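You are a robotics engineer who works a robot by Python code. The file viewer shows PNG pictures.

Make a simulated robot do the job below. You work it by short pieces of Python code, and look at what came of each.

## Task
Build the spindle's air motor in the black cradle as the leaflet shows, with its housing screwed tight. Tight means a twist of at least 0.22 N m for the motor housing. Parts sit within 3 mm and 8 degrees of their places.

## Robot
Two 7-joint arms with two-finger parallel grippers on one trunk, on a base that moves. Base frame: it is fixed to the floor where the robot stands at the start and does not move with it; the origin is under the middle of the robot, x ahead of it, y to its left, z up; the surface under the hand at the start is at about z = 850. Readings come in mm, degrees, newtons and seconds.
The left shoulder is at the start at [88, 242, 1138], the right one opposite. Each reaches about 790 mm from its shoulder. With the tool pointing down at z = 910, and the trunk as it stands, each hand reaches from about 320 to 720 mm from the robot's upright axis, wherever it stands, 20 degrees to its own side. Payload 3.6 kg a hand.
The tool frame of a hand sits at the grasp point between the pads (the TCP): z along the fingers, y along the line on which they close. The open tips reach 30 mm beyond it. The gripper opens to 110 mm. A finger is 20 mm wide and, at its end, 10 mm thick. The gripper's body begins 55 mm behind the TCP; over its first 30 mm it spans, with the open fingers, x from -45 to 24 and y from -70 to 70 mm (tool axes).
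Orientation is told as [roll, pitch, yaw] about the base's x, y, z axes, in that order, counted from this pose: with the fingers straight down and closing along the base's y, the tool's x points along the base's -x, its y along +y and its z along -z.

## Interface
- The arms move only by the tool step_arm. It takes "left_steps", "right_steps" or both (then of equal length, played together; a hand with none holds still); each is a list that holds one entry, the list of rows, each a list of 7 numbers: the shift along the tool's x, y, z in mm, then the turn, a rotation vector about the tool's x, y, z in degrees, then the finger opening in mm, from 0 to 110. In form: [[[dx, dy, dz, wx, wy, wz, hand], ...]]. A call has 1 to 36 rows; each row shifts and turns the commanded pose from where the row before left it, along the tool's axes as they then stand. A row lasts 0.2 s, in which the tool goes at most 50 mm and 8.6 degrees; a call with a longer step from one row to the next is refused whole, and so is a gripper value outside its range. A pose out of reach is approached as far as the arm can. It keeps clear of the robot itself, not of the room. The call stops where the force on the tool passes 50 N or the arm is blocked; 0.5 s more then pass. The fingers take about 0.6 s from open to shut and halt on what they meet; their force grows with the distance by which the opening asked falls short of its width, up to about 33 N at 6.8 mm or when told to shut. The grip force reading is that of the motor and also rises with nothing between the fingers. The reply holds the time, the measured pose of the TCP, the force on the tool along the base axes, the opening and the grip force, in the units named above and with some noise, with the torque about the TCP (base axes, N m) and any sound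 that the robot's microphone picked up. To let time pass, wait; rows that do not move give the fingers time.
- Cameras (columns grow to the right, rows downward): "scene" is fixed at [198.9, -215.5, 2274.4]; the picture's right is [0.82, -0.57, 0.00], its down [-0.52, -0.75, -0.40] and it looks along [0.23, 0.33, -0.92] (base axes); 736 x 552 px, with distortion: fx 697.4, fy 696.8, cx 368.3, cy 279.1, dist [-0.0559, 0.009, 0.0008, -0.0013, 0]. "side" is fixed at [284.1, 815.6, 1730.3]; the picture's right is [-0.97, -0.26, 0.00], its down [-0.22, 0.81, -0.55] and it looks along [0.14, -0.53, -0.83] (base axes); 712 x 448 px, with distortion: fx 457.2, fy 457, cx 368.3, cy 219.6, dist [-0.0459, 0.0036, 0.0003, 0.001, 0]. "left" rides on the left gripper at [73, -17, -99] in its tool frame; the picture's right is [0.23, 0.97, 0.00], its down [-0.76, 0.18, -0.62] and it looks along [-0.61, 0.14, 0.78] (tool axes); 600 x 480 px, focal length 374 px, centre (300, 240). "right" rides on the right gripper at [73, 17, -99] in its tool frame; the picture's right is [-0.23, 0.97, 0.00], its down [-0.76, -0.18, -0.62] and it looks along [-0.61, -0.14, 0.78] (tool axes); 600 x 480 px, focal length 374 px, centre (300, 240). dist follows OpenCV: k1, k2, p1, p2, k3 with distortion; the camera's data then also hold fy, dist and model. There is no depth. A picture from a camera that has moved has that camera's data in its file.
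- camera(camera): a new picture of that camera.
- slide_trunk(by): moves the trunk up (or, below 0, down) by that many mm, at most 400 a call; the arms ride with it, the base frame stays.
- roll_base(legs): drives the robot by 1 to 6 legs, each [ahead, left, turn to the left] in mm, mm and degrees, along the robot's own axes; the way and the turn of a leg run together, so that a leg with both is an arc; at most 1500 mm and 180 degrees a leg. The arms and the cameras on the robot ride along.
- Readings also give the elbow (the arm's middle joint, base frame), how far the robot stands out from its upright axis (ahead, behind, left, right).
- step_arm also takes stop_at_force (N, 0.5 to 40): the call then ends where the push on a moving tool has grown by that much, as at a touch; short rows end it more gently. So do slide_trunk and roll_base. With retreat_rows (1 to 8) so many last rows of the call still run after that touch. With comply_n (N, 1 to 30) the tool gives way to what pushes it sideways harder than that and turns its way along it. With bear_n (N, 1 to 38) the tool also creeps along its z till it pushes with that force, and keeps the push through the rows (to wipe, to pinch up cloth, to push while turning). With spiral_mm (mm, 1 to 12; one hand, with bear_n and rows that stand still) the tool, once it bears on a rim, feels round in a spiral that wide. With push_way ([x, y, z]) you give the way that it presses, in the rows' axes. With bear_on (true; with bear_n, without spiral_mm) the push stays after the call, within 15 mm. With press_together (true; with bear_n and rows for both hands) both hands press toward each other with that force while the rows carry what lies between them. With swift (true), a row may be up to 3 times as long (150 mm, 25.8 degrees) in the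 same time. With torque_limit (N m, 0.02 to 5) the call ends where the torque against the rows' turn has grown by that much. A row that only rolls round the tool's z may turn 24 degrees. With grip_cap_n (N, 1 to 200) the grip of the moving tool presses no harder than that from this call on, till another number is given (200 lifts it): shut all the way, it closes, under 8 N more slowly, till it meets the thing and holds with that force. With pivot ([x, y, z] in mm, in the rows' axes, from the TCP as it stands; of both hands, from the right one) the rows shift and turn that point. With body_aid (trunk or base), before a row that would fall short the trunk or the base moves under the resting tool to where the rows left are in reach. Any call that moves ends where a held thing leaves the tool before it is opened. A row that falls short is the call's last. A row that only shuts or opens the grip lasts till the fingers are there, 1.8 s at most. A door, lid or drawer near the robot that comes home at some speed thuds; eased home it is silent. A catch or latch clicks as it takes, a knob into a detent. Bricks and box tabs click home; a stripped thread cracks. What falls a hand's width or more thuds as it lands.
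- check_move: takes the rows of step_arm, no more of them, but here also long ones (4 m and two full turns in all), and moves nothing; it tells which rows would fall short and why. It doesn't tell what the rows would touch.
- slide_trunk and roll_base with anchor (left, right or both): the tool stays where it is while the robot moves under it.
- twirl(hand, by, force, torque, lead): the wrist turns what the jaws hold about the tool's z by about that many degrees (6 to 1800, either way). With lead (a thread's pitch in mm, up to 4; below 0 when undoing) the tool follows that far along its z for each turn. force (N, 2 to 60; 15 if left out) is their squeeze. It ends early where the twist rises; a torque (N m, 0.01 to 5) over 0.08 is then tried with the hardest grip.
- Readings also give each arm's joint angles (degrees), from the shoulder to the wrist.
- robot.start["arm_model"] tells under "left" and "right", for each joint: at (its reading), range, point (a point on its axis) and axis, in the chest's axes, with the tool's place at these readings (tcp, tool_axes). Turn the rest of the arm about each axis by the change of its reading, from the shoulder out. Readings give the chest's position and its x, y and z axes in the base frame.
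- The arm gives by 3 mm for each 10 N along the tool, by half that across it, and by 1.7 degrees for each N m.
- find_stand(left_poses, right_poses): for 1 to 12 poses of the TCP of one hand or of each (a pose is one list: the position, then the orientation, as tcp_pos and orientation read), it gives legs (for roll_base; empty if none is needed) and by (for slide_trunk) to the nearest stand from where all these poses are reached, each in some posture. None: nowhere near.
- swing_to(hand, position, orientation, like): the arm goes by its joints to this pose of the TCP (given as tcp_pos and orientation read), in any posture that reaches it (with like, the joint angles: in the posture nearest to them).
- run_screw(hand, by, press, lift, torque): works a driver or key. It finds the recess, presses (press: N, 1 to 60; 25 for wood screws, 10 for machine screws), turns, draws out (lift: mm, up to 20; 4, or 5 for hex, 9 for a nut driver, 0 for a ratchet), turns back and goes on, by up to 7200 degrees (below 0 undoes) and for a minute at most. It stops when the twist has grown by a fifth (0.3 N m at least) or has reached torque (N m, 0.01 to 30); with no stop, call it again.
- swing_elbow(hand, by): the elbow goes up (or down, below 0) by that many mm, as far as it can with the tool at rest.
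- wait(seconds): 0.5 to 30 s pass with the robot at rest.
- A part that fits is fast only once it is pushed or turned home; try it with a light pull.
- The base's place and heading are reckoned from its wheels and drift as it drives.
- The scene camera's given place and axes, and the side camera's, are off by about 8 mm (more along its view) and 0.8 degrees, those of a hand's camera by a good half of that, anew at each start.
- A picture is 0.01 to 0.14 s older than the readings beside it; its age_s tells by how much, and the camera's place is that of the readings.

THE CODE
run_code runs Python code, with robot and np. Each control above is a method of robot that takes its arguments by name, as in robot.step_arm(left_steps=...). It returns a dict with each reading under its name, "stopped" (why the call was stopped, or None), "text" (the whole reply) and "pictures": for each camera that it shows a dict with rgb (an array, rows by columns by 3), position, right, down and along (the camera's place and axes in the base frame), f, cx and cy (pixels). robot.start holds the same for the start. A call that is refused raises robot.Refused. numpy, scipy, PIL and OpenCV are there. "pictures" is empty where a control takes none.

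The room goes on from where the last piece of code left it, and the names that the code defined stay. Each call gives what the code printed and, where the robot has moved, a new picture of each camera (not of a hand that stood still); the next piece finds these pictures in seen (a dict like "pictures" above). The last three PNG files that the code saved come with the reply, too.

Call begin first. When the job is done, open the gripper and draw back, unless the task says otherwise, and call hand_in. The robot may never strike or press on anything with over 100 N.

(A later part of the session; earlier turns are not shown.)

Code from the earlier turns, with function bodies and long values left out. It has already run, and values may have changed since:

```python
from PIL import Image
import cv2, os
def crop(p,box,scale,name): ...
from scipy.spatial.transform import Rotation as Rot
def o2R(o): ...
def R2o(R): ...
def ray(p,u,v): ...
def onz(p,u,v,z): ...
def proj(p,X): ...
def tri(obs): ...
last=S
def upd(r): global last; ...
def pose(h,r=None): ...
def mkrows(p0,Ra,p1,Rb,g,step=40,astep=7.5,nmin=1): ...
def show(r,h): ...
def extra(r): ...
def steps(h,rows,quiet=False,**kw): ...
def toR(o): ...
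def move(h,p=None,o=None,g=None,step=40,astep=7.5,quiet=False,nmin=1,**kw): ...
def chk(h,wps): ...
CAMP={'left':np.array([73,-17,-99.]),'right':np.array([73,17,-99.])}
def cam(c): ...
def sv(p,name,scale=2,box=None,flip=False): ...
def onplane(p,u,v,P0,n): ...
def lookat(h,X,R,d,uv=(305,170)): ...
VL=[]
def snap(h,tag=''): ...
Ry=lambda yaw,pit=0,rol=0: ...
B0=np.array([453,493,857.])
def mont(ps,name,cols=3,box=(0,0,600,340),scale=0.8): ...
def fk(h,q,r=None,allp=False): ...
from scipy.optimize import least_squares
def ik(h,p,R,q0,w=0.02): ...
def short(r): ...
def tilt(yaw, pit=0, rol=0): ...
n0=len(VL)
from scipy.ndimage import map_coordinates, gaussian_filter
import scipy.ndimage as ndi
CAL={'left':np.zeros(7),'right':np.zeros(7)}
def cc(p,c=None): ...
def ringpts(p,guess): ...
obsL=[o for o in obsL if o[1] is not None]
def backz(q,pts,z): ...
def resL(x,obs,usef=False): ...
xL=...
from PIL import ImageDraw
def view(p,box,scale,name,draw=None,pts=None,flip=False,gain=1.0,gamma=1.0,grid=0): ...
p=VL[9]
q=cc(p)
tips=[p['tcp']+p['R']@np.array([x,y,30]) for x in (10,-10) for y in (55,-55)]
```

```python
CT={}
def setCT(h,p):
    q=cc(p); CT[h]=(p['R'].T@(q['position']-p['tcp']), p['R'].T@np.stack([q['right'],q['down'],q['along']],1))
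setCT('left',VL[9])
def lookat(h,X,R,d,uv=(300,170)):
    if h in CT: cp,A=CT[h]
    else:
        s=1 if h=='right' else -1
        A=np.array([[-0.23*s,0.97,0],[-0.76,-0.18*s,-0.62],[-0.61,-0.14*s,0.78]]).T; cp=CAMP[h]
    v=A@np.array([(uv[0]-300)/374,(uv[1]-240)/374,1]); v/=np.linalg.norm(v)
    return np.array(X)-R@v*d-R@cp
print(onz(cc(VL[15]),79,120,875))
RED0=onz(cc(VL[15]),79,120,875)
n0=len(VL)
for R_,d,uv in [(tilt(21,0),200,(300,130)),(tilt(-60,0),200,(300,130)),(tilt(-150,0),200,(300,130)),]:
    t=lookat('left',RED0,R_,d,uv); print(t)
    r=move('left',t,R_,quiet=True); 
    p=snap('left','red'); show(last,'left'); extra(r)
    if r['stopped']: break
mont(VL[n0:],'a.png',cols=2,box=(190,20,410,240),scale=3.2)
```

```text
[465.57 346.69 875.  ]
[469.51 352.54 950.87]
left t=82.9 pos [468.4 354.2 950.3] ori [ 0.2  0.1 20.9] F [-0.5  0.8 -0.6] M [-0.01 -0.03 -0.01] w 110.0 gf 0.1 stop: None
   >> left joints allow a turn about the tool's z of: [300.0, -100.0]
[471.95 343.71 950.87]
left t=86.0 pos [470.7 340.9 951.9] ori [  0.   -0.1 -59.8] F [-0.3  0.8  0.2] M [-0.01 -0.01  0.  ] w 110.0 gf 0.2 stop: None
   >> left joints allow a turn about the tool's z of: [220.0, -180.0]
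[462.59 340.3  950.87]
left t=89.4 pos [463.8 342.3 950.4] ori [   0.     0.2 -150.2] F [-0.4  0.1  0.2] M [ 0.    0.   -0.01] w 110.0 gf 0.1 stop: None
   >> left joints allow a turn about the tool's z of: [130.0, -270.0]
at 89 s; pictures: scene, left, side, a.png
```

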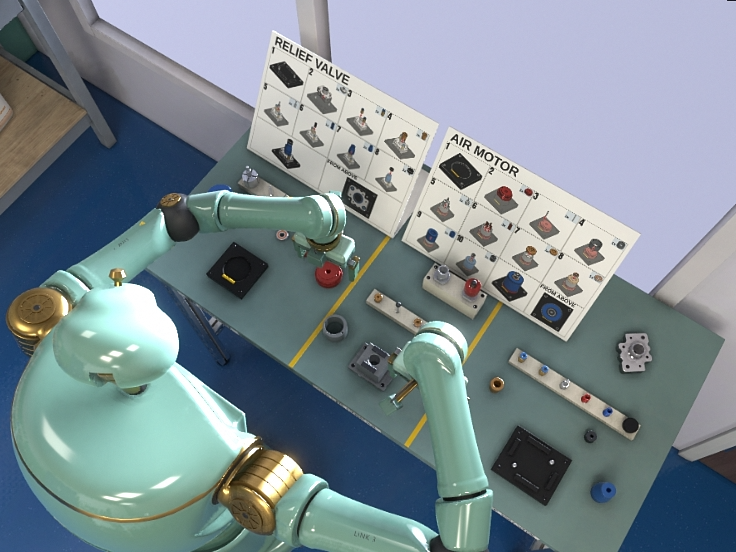

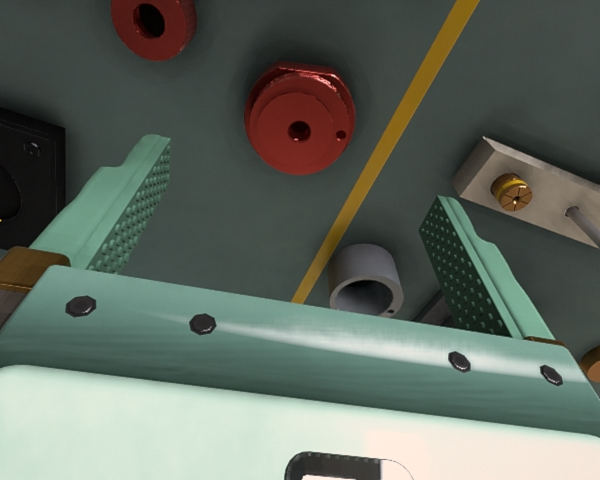

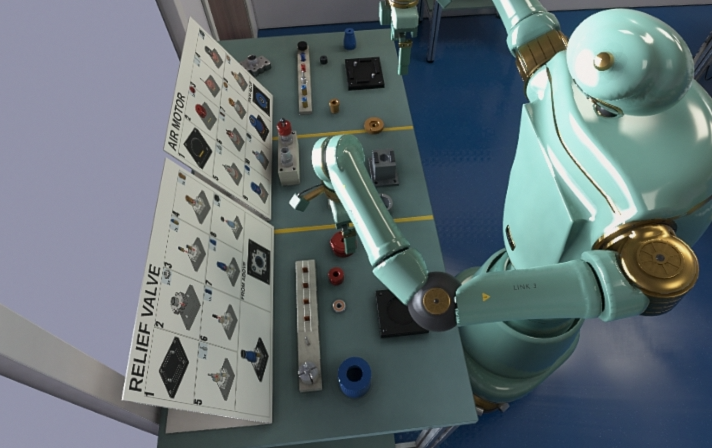

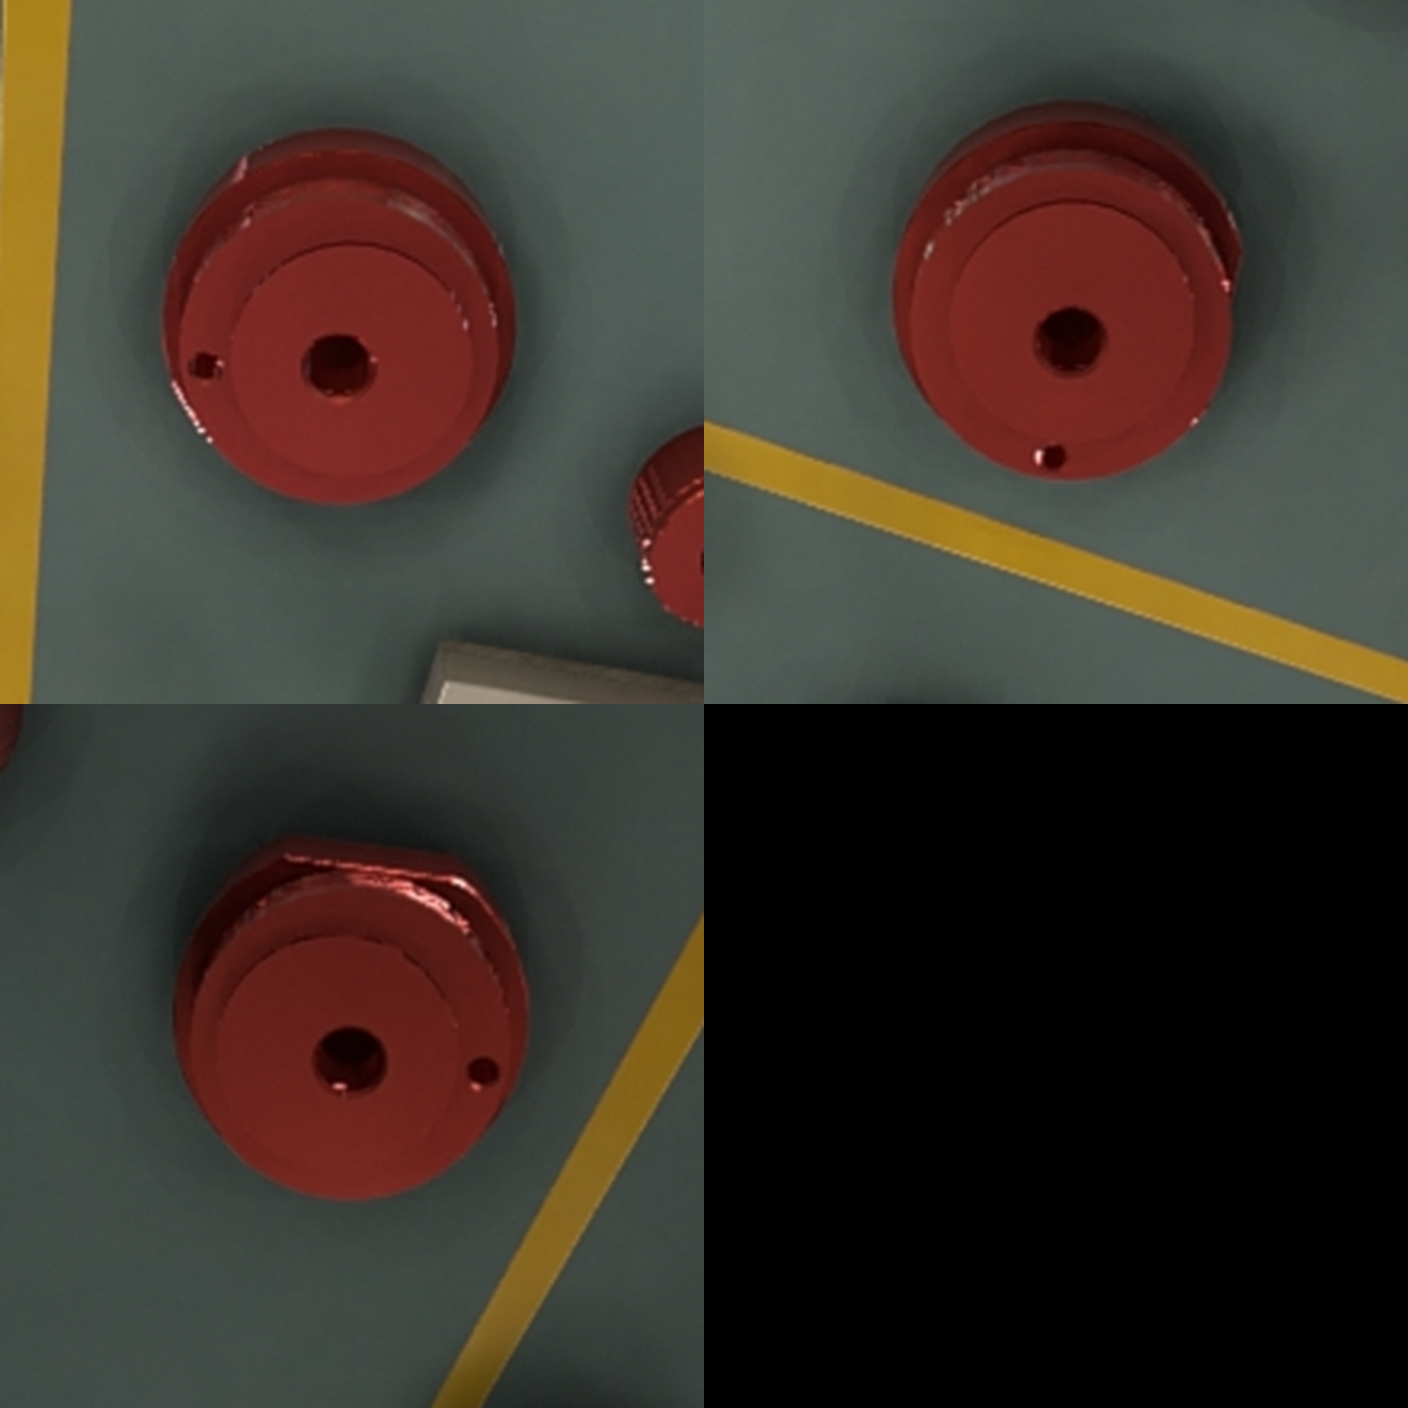

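```python
def circ(c,r,n=72,a0=0,a1=360):
    th=np.radians(np.linspace(a0,a1,n,endpoint=(a1-a0)%360!=0))
    return np.array(c[:3])+r*np.stack([np.cos(th),np.sin(th),0*th],1)
def edges(p,q,X,Xout,s=4,pol=0,chan=None,thr=4):
    """X: 3D pts on curve, Xout: 3D points displaced outward. pol: +1 brighter outside"""
    key='_g'
    if key not in p: p[key]=gaussian_filter(np.sqrt(p['rgb'].astype(float)*255),(0.6,0.6,0))
    G=p[key]
    uv=proj(q,X); tg=np.gradient(uv,axis=0); nn=np.stack([tg[:,1],-tg[:,0]],1); nn/=np.linalg.norm(nn,axis=1)[:,None]+1e-9
    sg=np.sign(((proj(q,Xout)-uv)*nn).sum(1)); nn*=sg[:,None]
    t=np.arange(-s-0.5,s+0.51,0.25); P_=uv[:,None]+t[None,:,None]*nn[:,None]
    prof=np.stack([map_coordinates(G[...,k],[P_[...,1],P_[...,0]],order=1,mode='nearest') for k in range(3)],-1)
    g=prof[:,4:]-prof[:,:-4]; tt=t[2:-2]
    if chan is not None: m=(g@np.array(chan))*(pol if pol else 1); m=np.abs(m) if pol==0 else m
    elif pol: m=g.mean(-1)*pol
    else: m=np.linalg.norm(g,axis=-1)/1.73
    out=[];idx=[]
    for i in range(len(uv)):
        k=int(np.argmax(m[i]))
        if k==0 or k==len(tt)-1 or m[i,k]<thr or not(2<uv[i,0]<597 and 2<uv[i,1]<477): continue
        lo,hi=max(k-3,0),min(k+4,len(tt)); w=np.clip(m[i,lo:hi]-0.6*m[i,k],0,None)
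        out.append(uv[i]+nn[i]*(tt[lo:hi]@w/w.sum())); idx.append(i)
    return np.array(out).reshape(-1,2),idx
def arcfor(q,c,arc):
    if arc is None: return 0,360
    az=np.degrees(np.arctan2(q['position'][1]-c[1],q['position'][0]-c[0]))
    if arc[0]=='near': return az-arc[1],az+arc[1]
    if arc[0]=='far': return az+180-arc[1],az+180+arc[1]
    return arc
def fitcirc(ps,x0,fix='',arc=None,ss=(5,3,2),pol=0,chan=None,n=60,thr=4,verbose=True,raw=False):
    x=np.array(x0,float); free=[i for i,k in enumerate('xyzr') if k not in fix]
    qs=[p if raw else cc(p) for p in ps]
    for s in ss:
        E=[]
        for p,q in zip(ps,qs):
            a0,a1=arcfor(q,x,arc)
            E.append(edges(p,q,circ(x,x[3],n,a0,a1),circ(x,x[3]+1,n,a0,a1),s,pol,chan,thr)[0])
        def f(y):
            xx=x.copy();xx[free]=y
            return np.concatenate([np.hypot(*(backz(q,e,xx[2])[:,:2]-xx[:2]).T)-xx[3] for q,e in zip(qs,E)])
        so=least_squares(f,x[free],loss='cauchy',f_scale=0.25); x[free]=so.x
    if verbose: print('circle',x,'n',[len(e) for e in E],'mad %.2f'%np.median(np.abs(so.fun)))
    fitcirc.E=E
    return x
def overlay(ps,curves,name,ctr,half=70,scale=5,cols=3,gain=1.0,gamma=0.8,pts3=None,raw=False,grid=0):
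    ims=[]
    for p in ps:
        q=p if raw else cc(p); u,v=proj(q,ctr[:3])[0]
        ims.append(view(p,(u-half,v-half,int(u-half)+2*half,int(v-half)+2*half),scale,None,draw=[proj(q,c) for c in curves],pts=[proj(q,x)[0] for x in (pts3 or [])],gain=gain,gamma=gamma,grid=grid))
    w,h=ims[0].size; cols=min(cols,len(ims)); M=Image.new('RGB',(w*cols,h*((len(ims)+cols-1)//cols)))
    for i,im in enumerate(ims): M.paste(im,((i%cols)*w,(i//cols)*h))
    M.save(name)
ps=VL[n0:n0+3]; psRed=ps
px=lambda x,y,k:(190+(x-704*(k%2))/3.2-0.5,20+(y-704*(k//2))/3.2-0.5)
H=tri([(cc(ps[0]),*px(339,365,0)),(cc(ps[1]),*px(1070,342,1)),(cc(ps[2]),*px(350,1062,2))]);print(H)
PH=tri([(cc(ps[0]),*px(205,366,0)),(cc(ps[1]),*px(1052,457,1)),(cc(ps[2]),*px(483,1072,2))]);print(PH)
c_h=fitcirc(ps,[*H[0],5.5],pol=1)
c_p=fitcirc(ps,[*PH[0],2.5],pol=1,ss=(3,2,2))
c_t=fitcirc(ps,[*PH[0][:0],H[0][0],H[0][1],PH[0][2],26],arc=('far',70),chan=[1,-1,0],pol=-1)
c_f=fitcirc(ps[:2],[H[0][0],H[0][1],850,31],arc=('near',50),chan=[1,-1,0],pol=-1,fix='xy')
c_b=fitcirc(ps,[*(H[0]+(H[0]-PH[0])*0.08),20],arc=None,thr=1.5)
overlay(ps,[circ(c,c[3]) for c in (c_h,c_p,c_t,c_f,c_b)],'a.png',c_h,half=70,scale=5,cols=2)
```

```text
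(array([465.38, 346.77, 874.82]), [1.03, 0.83, 0.25])
(array([478.32, 329.17, 872.7 ]), [0.93, 0.64, 0.33])
circle [465.82 346.83 874.55   5.35] n [46, 58, 55] mad 0.29
circle [478.94 329.29 873.4    2.14] n [24, 60, 60] mad 0.16
circle [465.9  346.74 872.26  26.58] n [40, 60, 60] mad 0.14
circle [465.38 346.77 841.18  27.67] n [51, 56] mad 0.35
circle [464.75 348.36 875.9   19.38] n [34, 56, 39] mad 0.18
at 89 s; pictures: a.png
```

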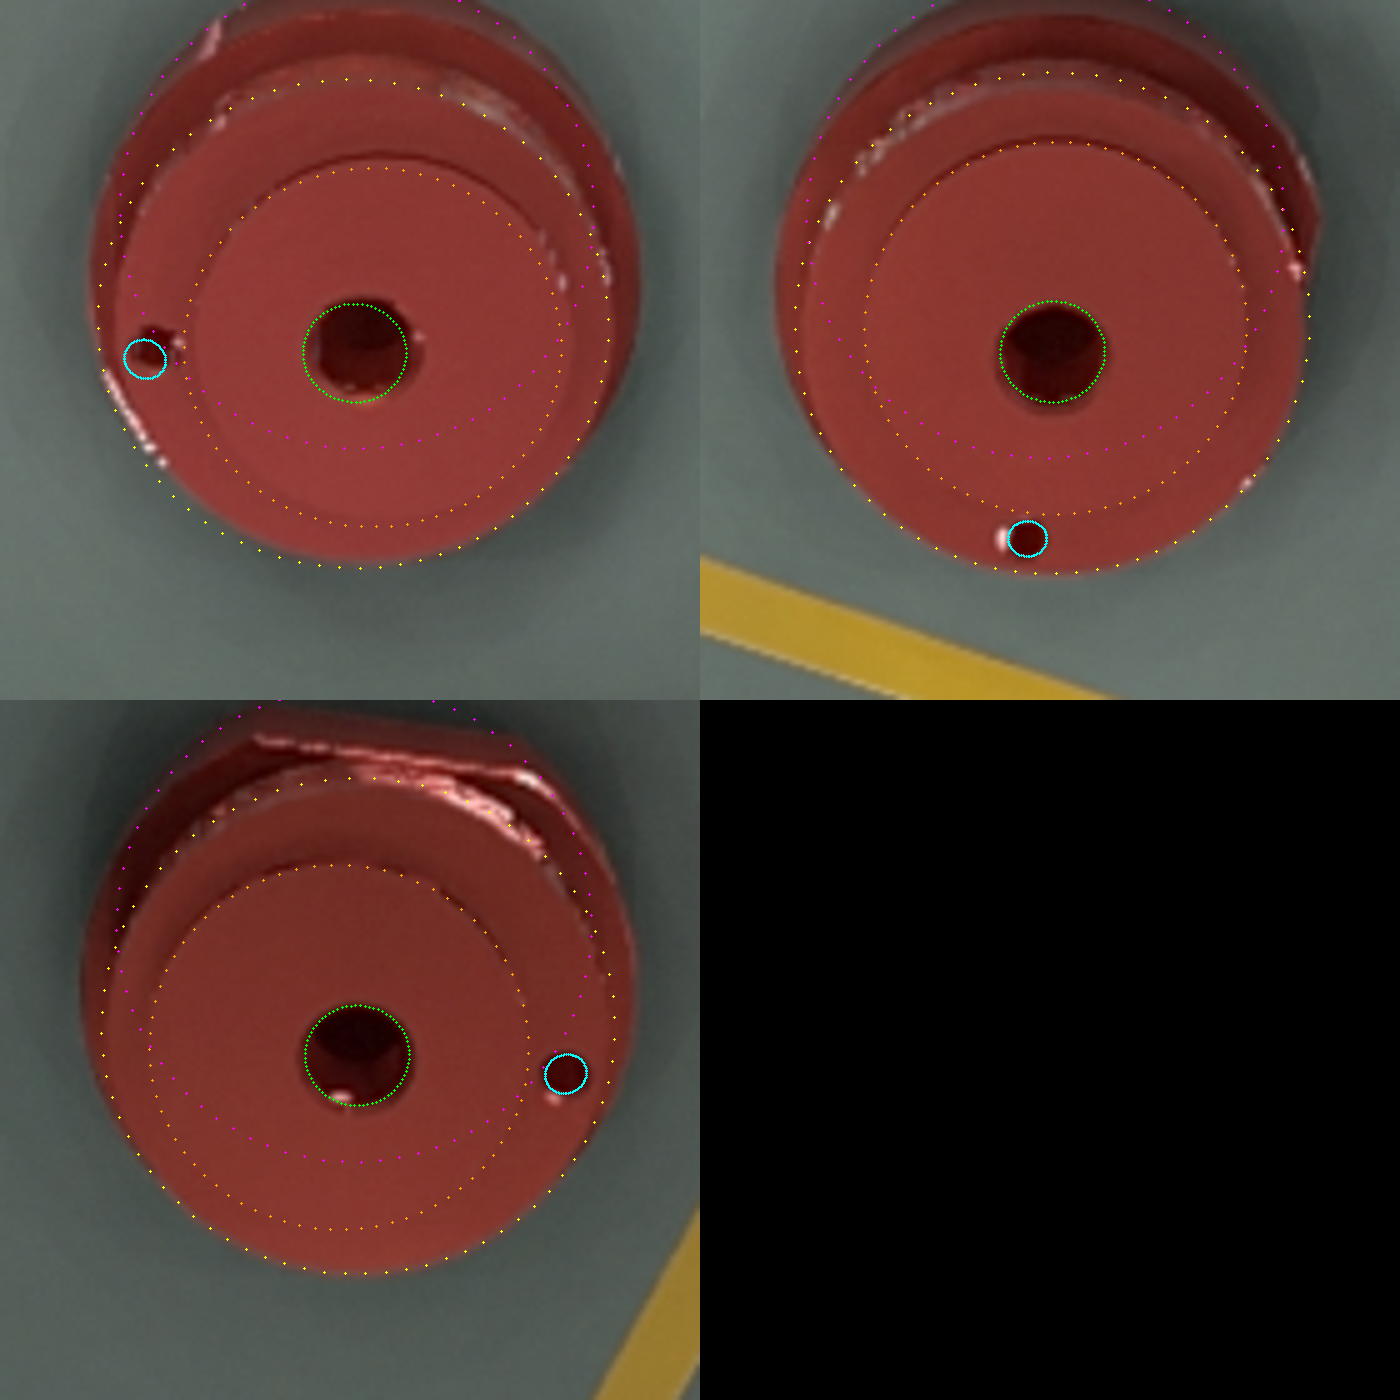

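```python
def meas(p): 
    return fitcirc([p],[465.6,346.8,873.3,26.2],fix='z',arc=('far',100),chan=[1,-1,0],pol=-1,verbose=False), fitcirc([p],[465.6,346.8,875,5.4],fix='z',pol=1,verbose=False)
for p in ps: print(*meas(p))
for d in [(0,0,0),(0,0,0),(6,0,0),(-12,0,0),(6,0,0),(0,6,0),(0,-12,0),(0,6,0),(0,0,-8),(0,0,8)]:
    r=steps('left',[[*d,0,0,0,110]],quiet=True)
    p=snap('left','t'); print(d,p['tcp'],R2o(p['R']),*meas(p),last['chest position'],last['robot x, y, heading'])
```

```text
[464.11 347.3  873.3   26.34] [464.46 347.02 875.     5.09]
[466.02 346.67 873.3   26.02] [465.94 346.77 875.     5.15]
[467.32 348.07 873.3   27.73] [465.96 346.92 875.     5.43]
(0, 0, 0) [463.8 342.4 950.5] [   0.     0.2 -150.1] [467.34 348.13 873.3   27.69] [465.98 346.97 875.     5.41] [27.5, 196.1, 1142.8] [-36.4, 170.9, 21.7]
(0, 0, 0) [463.8 342.3 950.5] [   0.     0.2 -150.1] [467.43 348.2  873.3   27.77] [465.95 347.05 875.     5.37] [27.5, 196.1, 1142.8] [-36.4, 170.9, 21.7]
(6, 0, 0) [469.  344.1 949.9] [   0.     0.2 -150.2] [468.1  349.5  873.3   27.97] [466.27 348.31 875.     5.56] [27.5, 196.1, 1142.9] [-36.4, 170.9, 21.7]
(-12, 0, 0) [457.7 337.7 950.9] [   0.     0.2 -150.1] [468.3  349.98 873.3   28.03] [466.74 348.57 875.     5.3 ] [27.5, 196.1, 1142.9] [-36.4, 170.9, 21.7]
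(6, 0, 0) [462.5 341.3 949.5] [   0.     0.2 -150.2] [467.85 348.66 873.3   27.79] [466.41 347.49 875.     5.23] [27.5, 196.1, 1142.9] [-36.4, 170.9, 21.7]
(0, 6, 0) [466.  336.9 950.6] [   0.     0.2 -150.2] [468.26 349.28 873.3   27.62] [466.76 348.17 875.     5.29] [27.5, 196.1, 1142.9] [-36.4, 170.9, 21.7]
(0, -12, 0) [459.7 346.1 950.7] [   0.     0.2 -150.2] [467.54 348.08 873.3   27.79] [465.92 346.93 875.     5.52] [27.5, 196.0, 1142.9] [-36.4, 170.9, 21.7]
(0, 6, 0) [461.8 340.6 950.7] [   0.     0.2 -150.2] [468.63 348.68 873.3   27.88] [467.01 347.58 875.     5.28] [27.5, 196.1, 1142.9] [-36.4, 170.9, 21.7]
(0, 0, -8) [463.1 341.2 959.5] [   0.     0.2 -150.1] [466.98 348.78 873.3   27.98] [465.31 347.44 875.     5.27] [27.5, 196.1, 1142.9] [-36.4, 170.9, 21.7]
(0, 0, 8) [462.5 341.2 950.5] [   0.     0.2 -150.2] [467.51 348.69 873.3   27.75] [465.82 347.55 875.     5.33] [27.5, 196.1, 1142.9] [-36.4, 170.9, 21.7]
at 100 s; pictures: scene, side
```

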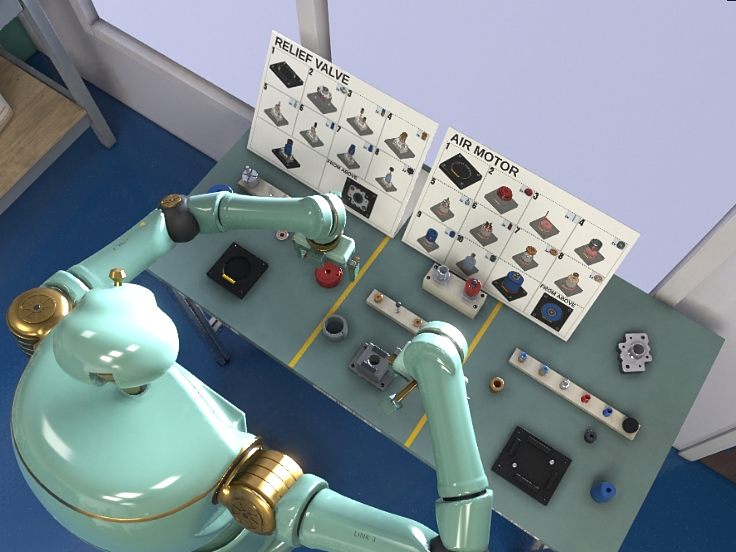

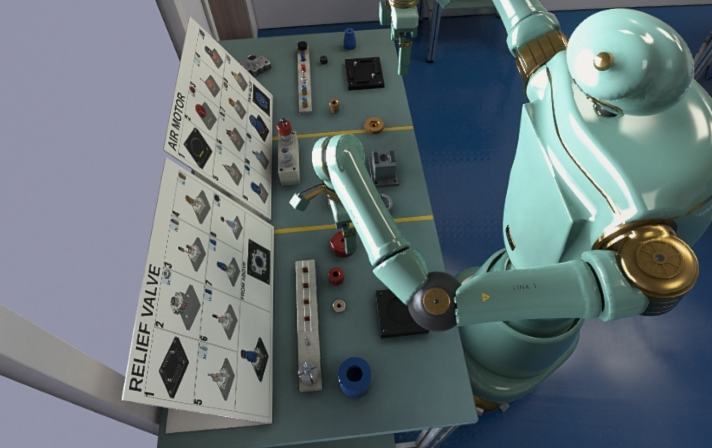

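```python
def rel():
    p=snap('left','t'); VL.pop()
    c=fitcirc([p],[465.9,347.3,875,5.4],fix='z',pol=1,verbose=False)
    return p['tcp'],np.r_[p['tcp'][:2]-c[:2],p['tcp'][2]]
def trial(d,n,**kw):
    a0,b0=trial.s
    R=pose('left')[1]
    r=steps('left',[[*(np.array(d)/n),0,0,0,110]]*n,quiet=True,**kw)
    a,b=rel(); trial.s=(a,b)
    print(d,n,kw,'read err',a-a0-R@d,'true err',b-b0-R@d, np.array(last['left_joint angles']))
trial.s=rel()
for d in [(0,0,-8),(0,0,8)]*2: trial(d,1)
for d in [(0,0,-8),(0,0,8)]*2: trial(d,16)
for d in [(0,0,-8),(0,0,8)]*2: trial(d,4,stop_at_force=5)
for d in [(0,0,-2)]*3+[(0,0,2)]*3: trial(d,4)
for d in [(0.7,0,0)]*3+[(0,0.7,0)]*3: trial(d,2)
```

```text
(0, 0, -8) 1 {} read err [ 0.32 -0.49 -0.4 ] true err [ 1.52 -0.32 -0.4 ] [  87.8    1.4  -68.7   74.3  120.9 -134.5  -54. ]
(0, 0, 8) 1 {} read err [0.98 0.79 0.6 ] true err [-0.1  -0.63  0.6 ] [  86.7    1.4  -68.6   74.3  119.4 -133.9  -54.8]
(0, 0, -8) 1 {} read err [-1.28  0.41 -1.3 ] true err [-1.36  1.95 -1.3 ] [  87.9    1.5  -68.8   74.4  120.9 -134.4  -54.1]
(0, 0, 8) 1 {} read err [ 0.78 -1.11  1.6 ] true err [ 1.03 -2.3   1.6 ] [  86.8    1.4  -68.7   74.3  119.4 -133.8  -54.9]
(0, 0, -8) 16 {} read err [0.12 0.91 0.8 ] true err [-0.4   1.52  0.8 ] [  88.     1.6  -68.9   74.4  121.  -134.2  -54.3]
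(0, 0, 8) 16 {} read err [-1.52 -0.71 -1.4 ] true err [-3.01 -1.19 -1.4 ] [  86.9    1.6  -68.9   74.6  119.6 -133.6  -54.8]
(0, 0, -8) 16 {} read err [ 3.52  0.01 -0.5 ] true err [ 4.64  0.15 -0.5 ] [  88.     1.5  -69.1   74.3  120.9 -133.9  -54.4]
(0, 0, 8) 16 {} read err [-0.92 -0.51  1.5 ] true err [-0.21  0.81  1.5 ] [  87.1    1.5  -69.1   74.4  119.6 -133.4  -55. ]
(0, 0, -8) 4 {'stop_at_force': 5} read err [0.12 0.91 0.4 ] true err [-0.09  0.55  0.4 ] [  87.7    1.2  -68.3   74.1  120.9 -135.   -54. ]
(0, 0, 8) 4 {'stop_at_force': 5} read err [-0.52 -1.31 -0.5 ] true err [-1.04 -2.85 -0.5 ] [  86.5    1.2  -68.2   74.1  119.3 -134.4  -54.7]
(0, 0, -8) 4 {'stop_at_force': 5} read err [-0.28  1.41 -1.3 ] true err [ 0.02  2.18 -1.3 ] [  87.7    1.3  -68.4   74.2  120.8 -134.8  -54. ]
(0, 0, 8) 4 {'stop_at_force': 5} read err [-0.42 -1.21  1.  ] true err [ 0.85 -0.18  1.  ] [  86.6    1.4  -68.4   74.4  119.4 -134.2  -54.6]
(0, 0, -2) 4 {} read err [-0.79  0.1  -0.5 ] true err [-1.29 -0.98 -0.5 ] [  86.8    1.3  -68.4   74.2  119.6 -134.3  -54.6]
(0, 0, -2) 4 {} read err [-0.19  0.7  -0.7 ] true err [-1.79  1.46 -0.7 ] [  87.2    1.4  -68.5   74.3  120.1 -134.4  -54.4]
(0, 0, -2) 4 {} read err [0.71 1.3  0.9 ] true err [2.54 0.94 0.9 ] [  87.5    1.5  -68.6   74.5  120.6 -134.6  -54.1]
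(0, 0, 2) 4 {} read err [-0.11 -1.5  -0.3 ] true err [-0.96 -1.34 -0.3 ] [  87.3    1.5  -68.5   74.5  120.4 -134.4  -54.2]
(0, 0, 2) 4 {} read err [0.49 0.1  1.8 ] true err [-0.18  0.26  1.8 ] [  87.     1.4  -68.5   74.3  119.8 -134.2  -54.6]
(0, 0, 2) 4 {} read err [-1.11  0.6  -1.4 ] true err [-0.52  0.58 -1.4 ] [  86.7    1.4  -68.5   74.2  119.4 -134.1  -54.8]
(0.7, 0, 0) 2 {} read err [-0.61 -0.35 -0.  ] true err [-0.63 -0.3  -0.  ] [  86.7    1.4  -68.5   74.2  119.4 -134.1  -54.8]
(0.7, 0, 0) 2 {} read err [ 1.29 -0.05 -0.4 ] true err [ 1.82  0.34 -0.4 ] [  86.6    1.3  -68.3   73.9  119.1 -134.   -55.2]
(0.7, 0, 0) 2 {} read err [ 0.09 -0.45  0.2 ] true err [ 0.04 -1.55  0.2 ] [  86.7    1.3  -68.3   73.8  119.2 -134.1  -55.2]
(0, 0.7, 0) 2 {} read err [-0.35  0.71 -0.1 ] true err [-0.38  0.69 -0.1 ] [  86.7    1.3  -68.3   73.8  119.2 -134.1  -55.2]
(0, 0.7, 0) 2 {} read err [ 0.35 -0.19 -0.7 ] true err [-1.29 -0.39 -0.7 ] [  86.7    1.1  -68.4   73.7  119.1 -134.   -55.2]
(0, 0.7, 0) 2 {} read err [-1.35  0.71  1.3 ] true err [0.04 1.51 1.3 ] [  86.8    1.   -68.4   73.7  119.2 -134.   -55.1]
at 143 s; pictures: scene, side
```

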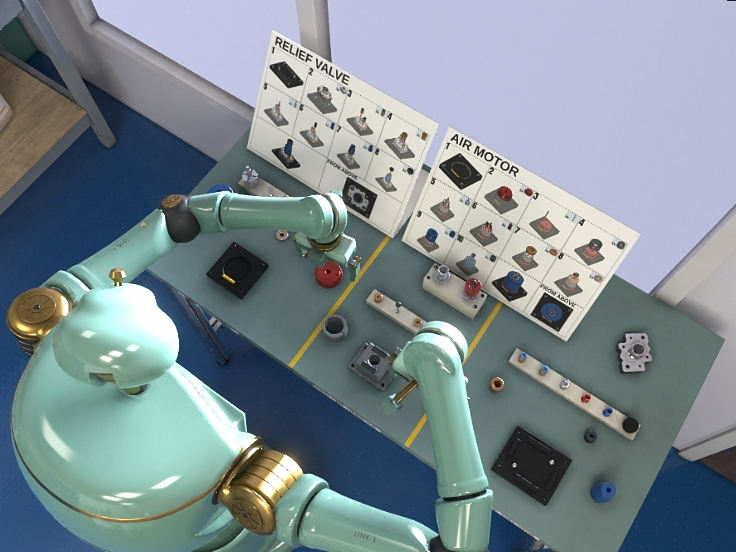

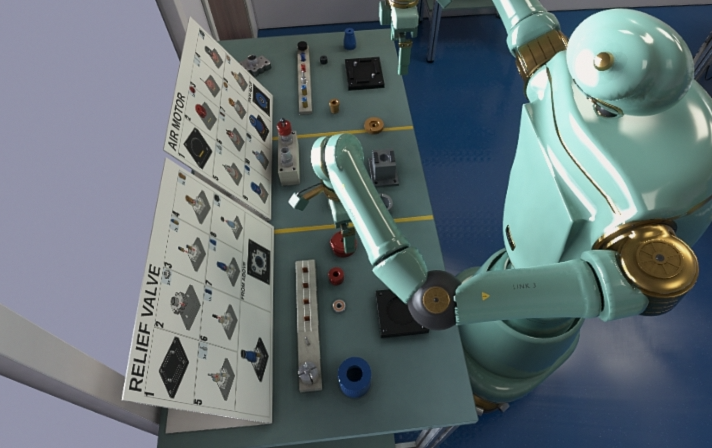

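```python
def align(ps,c,**kw):
    out=[];cs=[]
    for p in ps:
        cs.append(fitcirc([p],c,fix='z',verbose=False,**kw))
    cs=np.array(cs); m=cs.mean(0); print('per view',cs[:,[0,1,3]].round(2).tolist(),'mean',m)
    for p,ci in zip(ps,cs):
        q=dict(p); q['position']=np.array(p['position'])+np.r_[m[:2]-ci[:2],0]; out.append(q)
    return out,m
pa,cH=align(psRed,[465.6,346.9,875,5.4],pol=1)
c_p=fitcirc(pa,[478.9,329.3,873.4,2.2],pol=1,ss=(3,2,2))
c_t=fitcirc(pa,[*cH[:2],873,26],arc=('far',60),chan=[1,-1,0],pol=-1,fix='xy')
c_f=fitcirc(pa[:2],[*cH[:2],861,30],arc=('near',95),fix='xy',ss=(3,2))
c_f0=fitcirc(pa[:2],[*cH[:2],850,30],arc=('near',60),chan=[1,-1,0],pol=-1,fix='xyr')
c_b=fitcirc(pa,[464.5,348.5,875,19.4],arc=None,thr=1.5,ss=(2,1.5))
overlay(pa,[circ(c,c[3]) for c in (cH,c_p,c_t,c_f,c_b,c_f0)],'a.png',cH,half=75,scale=5,cols=2,grid=10)
```

```text
per view [[464.46, 347.02, 5.09], [465.94, 346.78, 5.15], [465.95, 346.92, 5.43]] mean [465.45 346.91 875.     5.22]
circle [478.42 329.25 873.2    2.13] n [60, 60, 60] mad 0.14
circle [465.45 346.91 874.15  25.76] n [60, 60, 60] mad 0.12
circle [465.45 346.91 863.53  29.55] n [59, 55] mad 0.12
circle [465.45 346.91 853.05  30.  ] n [50, 49] mad 0.11
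circle [464.25 348.59 876.24  19.3 ] n [58, 54, 38] mad 0.09
at 143 s; pictures: a.png
```

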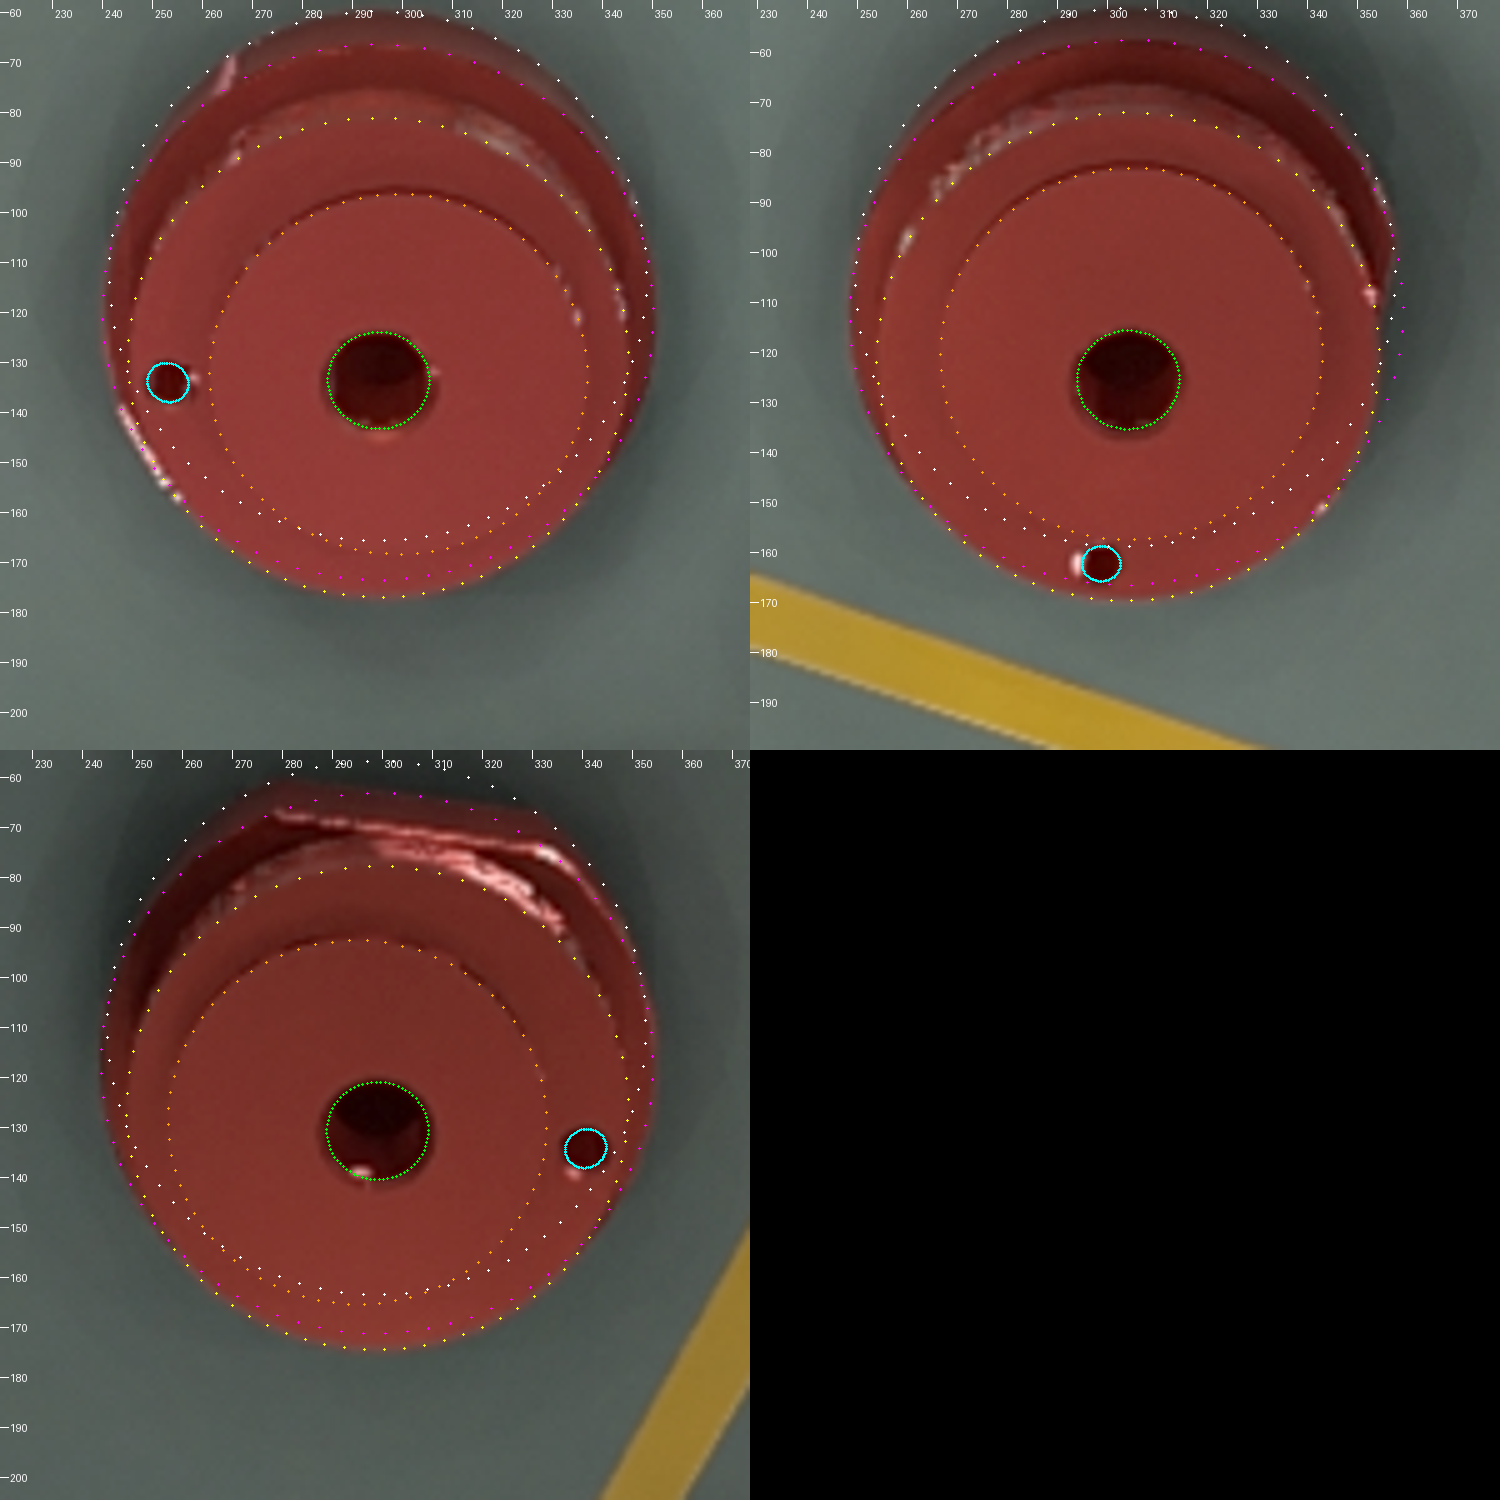

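```python
def views(h,X,specs,tag,zmin=940):
    out=[]
    for R_,d,uv in specs:
        t=lookat(h,X,R_,d,uv)
        assert t[2]>=zmin,t
        r=move(h,t,R_,quiet=True)
        if r['stopped'] or short(r): show(r,h); extra(r)
        out.append(snap(h,tag))
        if r['stopped']: break
    show(last,h); print(last[h+'_joint angles'])
    return out
CR0=onz(cc(VL[0]),311,116,868); print(CR0)
r=move('left',[400,400,980],Ry(-150),quiet=True)
psC=views('left',CR0,[(tilt(-150),210,(300,140)),(tilt(-70),210,(300,140)),(tilt(21),210,(300,140)),(tilt(100),210,(300,140))],'cradle')
mont(psC,'a.png',cols=2,box=(160,0,440,280),scale=2.6)
```

```text
[300.53 464.74 868.  ]
left t=154.8 pos [298.3 463.6 952. ] ori [ 0.3  0.1 99.8] F [-0.3  1.3 -0.5] M [-0.03  0.    0.01] w 110.0 gf 0.0 stop: None
[135.4, 30.9, -130.4, 121.4, 126.4, -68.9, 172.1]
at 155 s; pictures: scene, left, side, a.png
```

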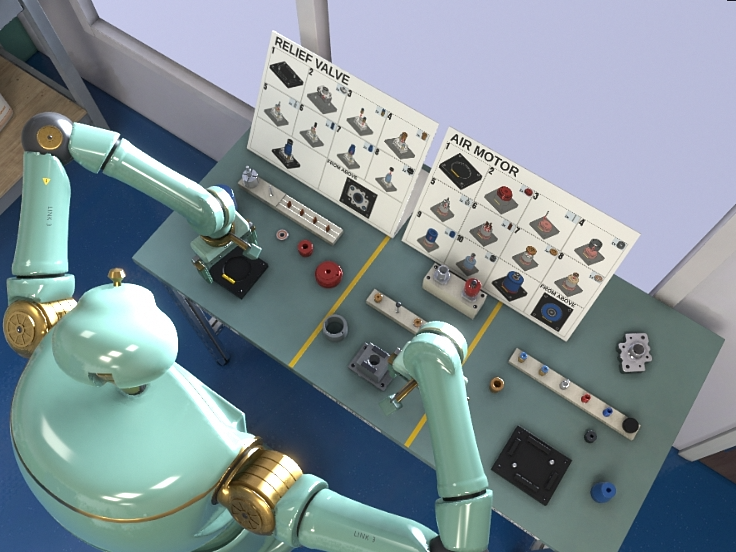

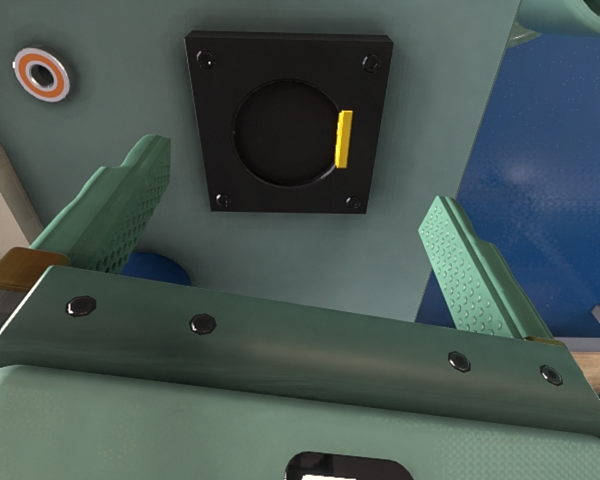

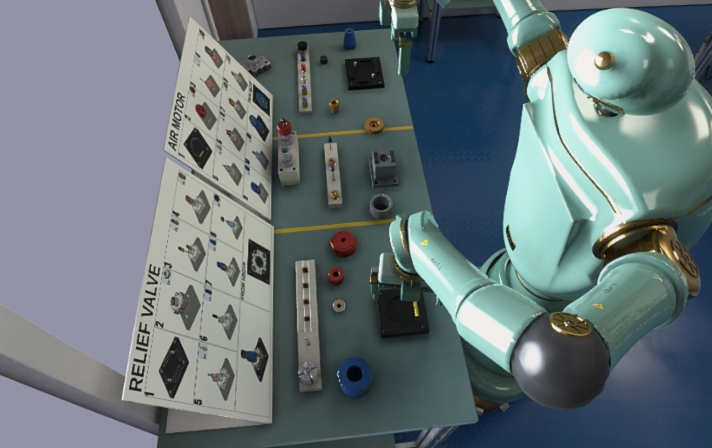

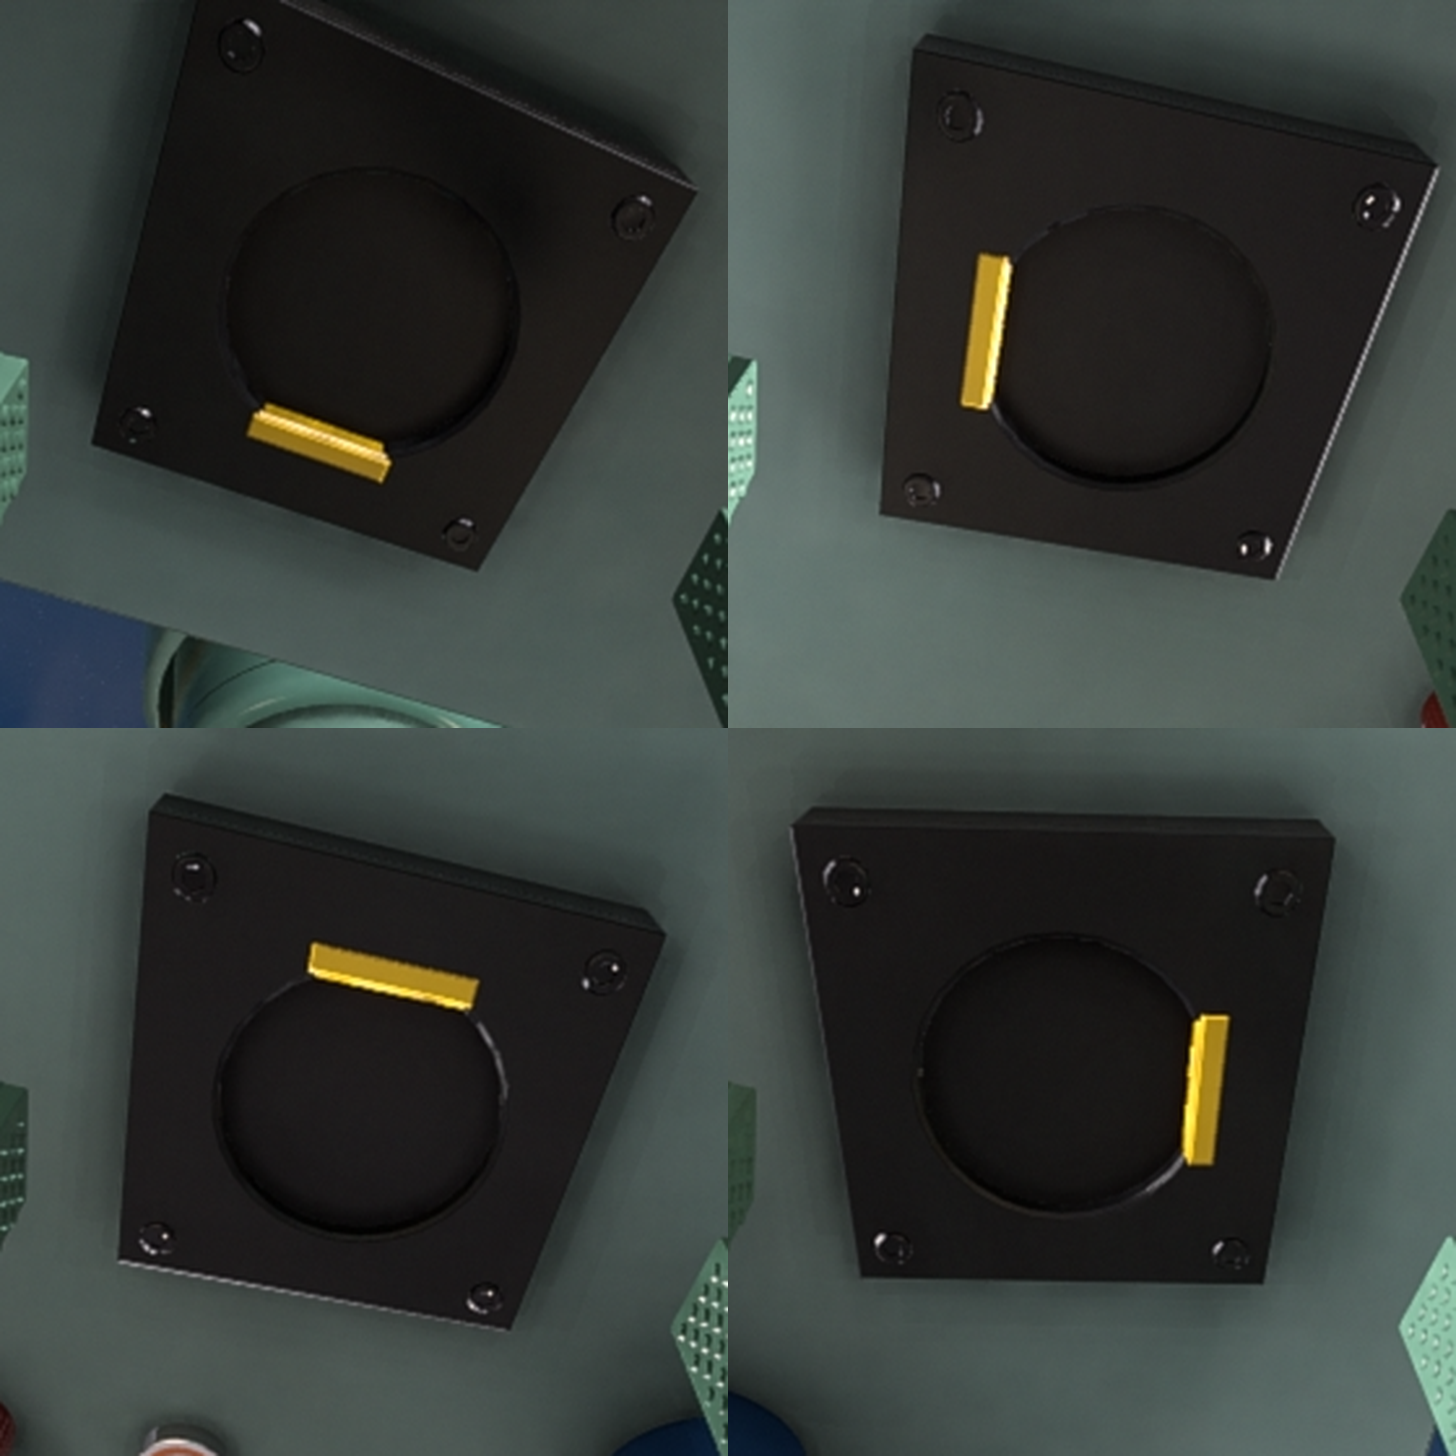

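```python
def mpx(x,y,k,cols=2,box=(160,0,440,280),scale=2.6):
    w=int((box[2]-box[0])*scale);h=int((box[3]-box[1])*scale)
    return (box[0]+(x-w*(k%cols))/scale-0.5,box[1]+(y-h*(k//cols))/scale-0.5)
Q=[cc(p) for p in psC]
# corners: A far-right, B far-left, C near-left, D near-right (robot's view)
cA=tri([(Q[0],*mpx(697,188,0)),(Q[1],*mpx(1278,579,1)),(Q[2],*mpx(119,1262,2)),(Q[3],*mpx(791,827,3))])
cB=tri([(Q[1],*mpx(1437,165,1)),(Q[2],*mpx(511,1330,2)),(Q[3],*mpx(861,1277,3))])
cC=tri([(Q[0],*mpx(92,443,0)),(Q[1],*mpx(914,49,1)),(Q[2],*mpx(666,935,2)),(Q[3],*mpx(1264,1284,3))])
cD=tri([(Q[0],*mpx(478,571,0)),(Q[1],*mpx(880,514,1)),(Q[2],*mpx(149,811,2)),(Q[3],*mpx(1335,840,3))])
for c in (cA,cB,cC,cD): print(c)
def Rz(a): return Rot.from_euler('z',a,degrees=True).as_matrix()
def sq_edges(p,q,cr,s,thr=8):
    # cr: x,y,ztop,half,yaw,height ; returns list of (pts, side k, z level)
    out=[]
    for k in range(4):
        n=Rz(cr[4]+90*k)[:,0]; t=np.cross([0,0,1],n)
        c=np.array(cr[:3])+n*cr[3]
        facing=(q['position']-c)@n>0
        dz=-cr[5] if facing else 0
        X=c+np.linspace(-0.92,0.92,40)[:,None]*cr[3]*t+[0,0,dz]
        e,_=edges(p,q,X,X+n,s,pol=1,thr=thr)
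        if len(e): out.append((e,k,facing))
    return out
def sq_res(q,E,cr):
    r=[]
    for e,k,facing in E:
        X=backz(q,e,cr[2]-(cr[5] if facing else 0)); n=Rz(cr[4]+90*k)[:,0]
        r.append(((X-cr[:3])@n-cr[3])*(0.5 if facing else 1))
    return np.concatenate(r)
cs=np.array([c[0] for c in (cA,cB,cC,cD)]); cr=np.r_[cs.mean(0),50,21,cs[:,2].mean()-851]
for s in (6,3,2):
    Es=[sq_edges(p,q,cr,s) for p,q in zip(psC,Q)]
    def f(x):
        off=x[6:].reshape(-1,3)
        return np.concatenate([sq_res(dict(q,position=q['position']+o),E,x[:6]) for q,E,o in zip(Q,Es,off)]+[x[6:]*0.3])
    so=least_squares(f,np.r_[cr,np.zeros(12)],loss='soft_l1',f_scale=0.2); cr=so.x[:6]
print(cr,so.x[6:].reshape(-1,3),np.std(so.fun))
pCa=[dict(p,position=p['position']+o) for p,o in zip(psC,so.x[6:].reshape(-1,3))]
pk=fitcirc(pCa,[*cr[:3],31.5],fix='z',thr=1.5,ss=(3,2))
def sqpts(cr,dz=0): return np.concatenate([np.array(cr[:3])+Rz(cr[4]+90*k)[:,0]*cr[3]+np.linspace(-1,1,25)[:,None]*cr[3]*Rz(cr[4]+90*k)[:,1]+[0,0,dz] for k in range(4)])
overlay(pCa,[sqpts(cr),circ(pk,pk[3])],'a.png',cr,half=120,scale=3,cols=2,gamma=0.5)
```

```text
(array([367.84, 440.98, 866.26]), [0.72, 0.3, 0.34, 0.93])
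(array([331.36, 530.61, 866.35]), [1.05, 1.15, 1.07])
(array([241.62, 494.34, 866.7 ]), [0.08, 0.6, 0.85, 0.57])
(array([277.76, 404.39, 866.01]), [0.66, 0.07, 0.5, 0.97])
[304.36 467.24 867.44  48.32  21.84  16.03] [[-0.01 -0.61 -0.2 ]
 [-0.02  0.51  1.34]
 [ 1.31 -0.12 -0.72]
 [-1.06  0.17  0.08]] 0.13414435913000458
circle [304.12 466.45 867.44  30.65] n [43, 42, 47, 48] mad 0.34
at 155 s; pictures: a.png
```

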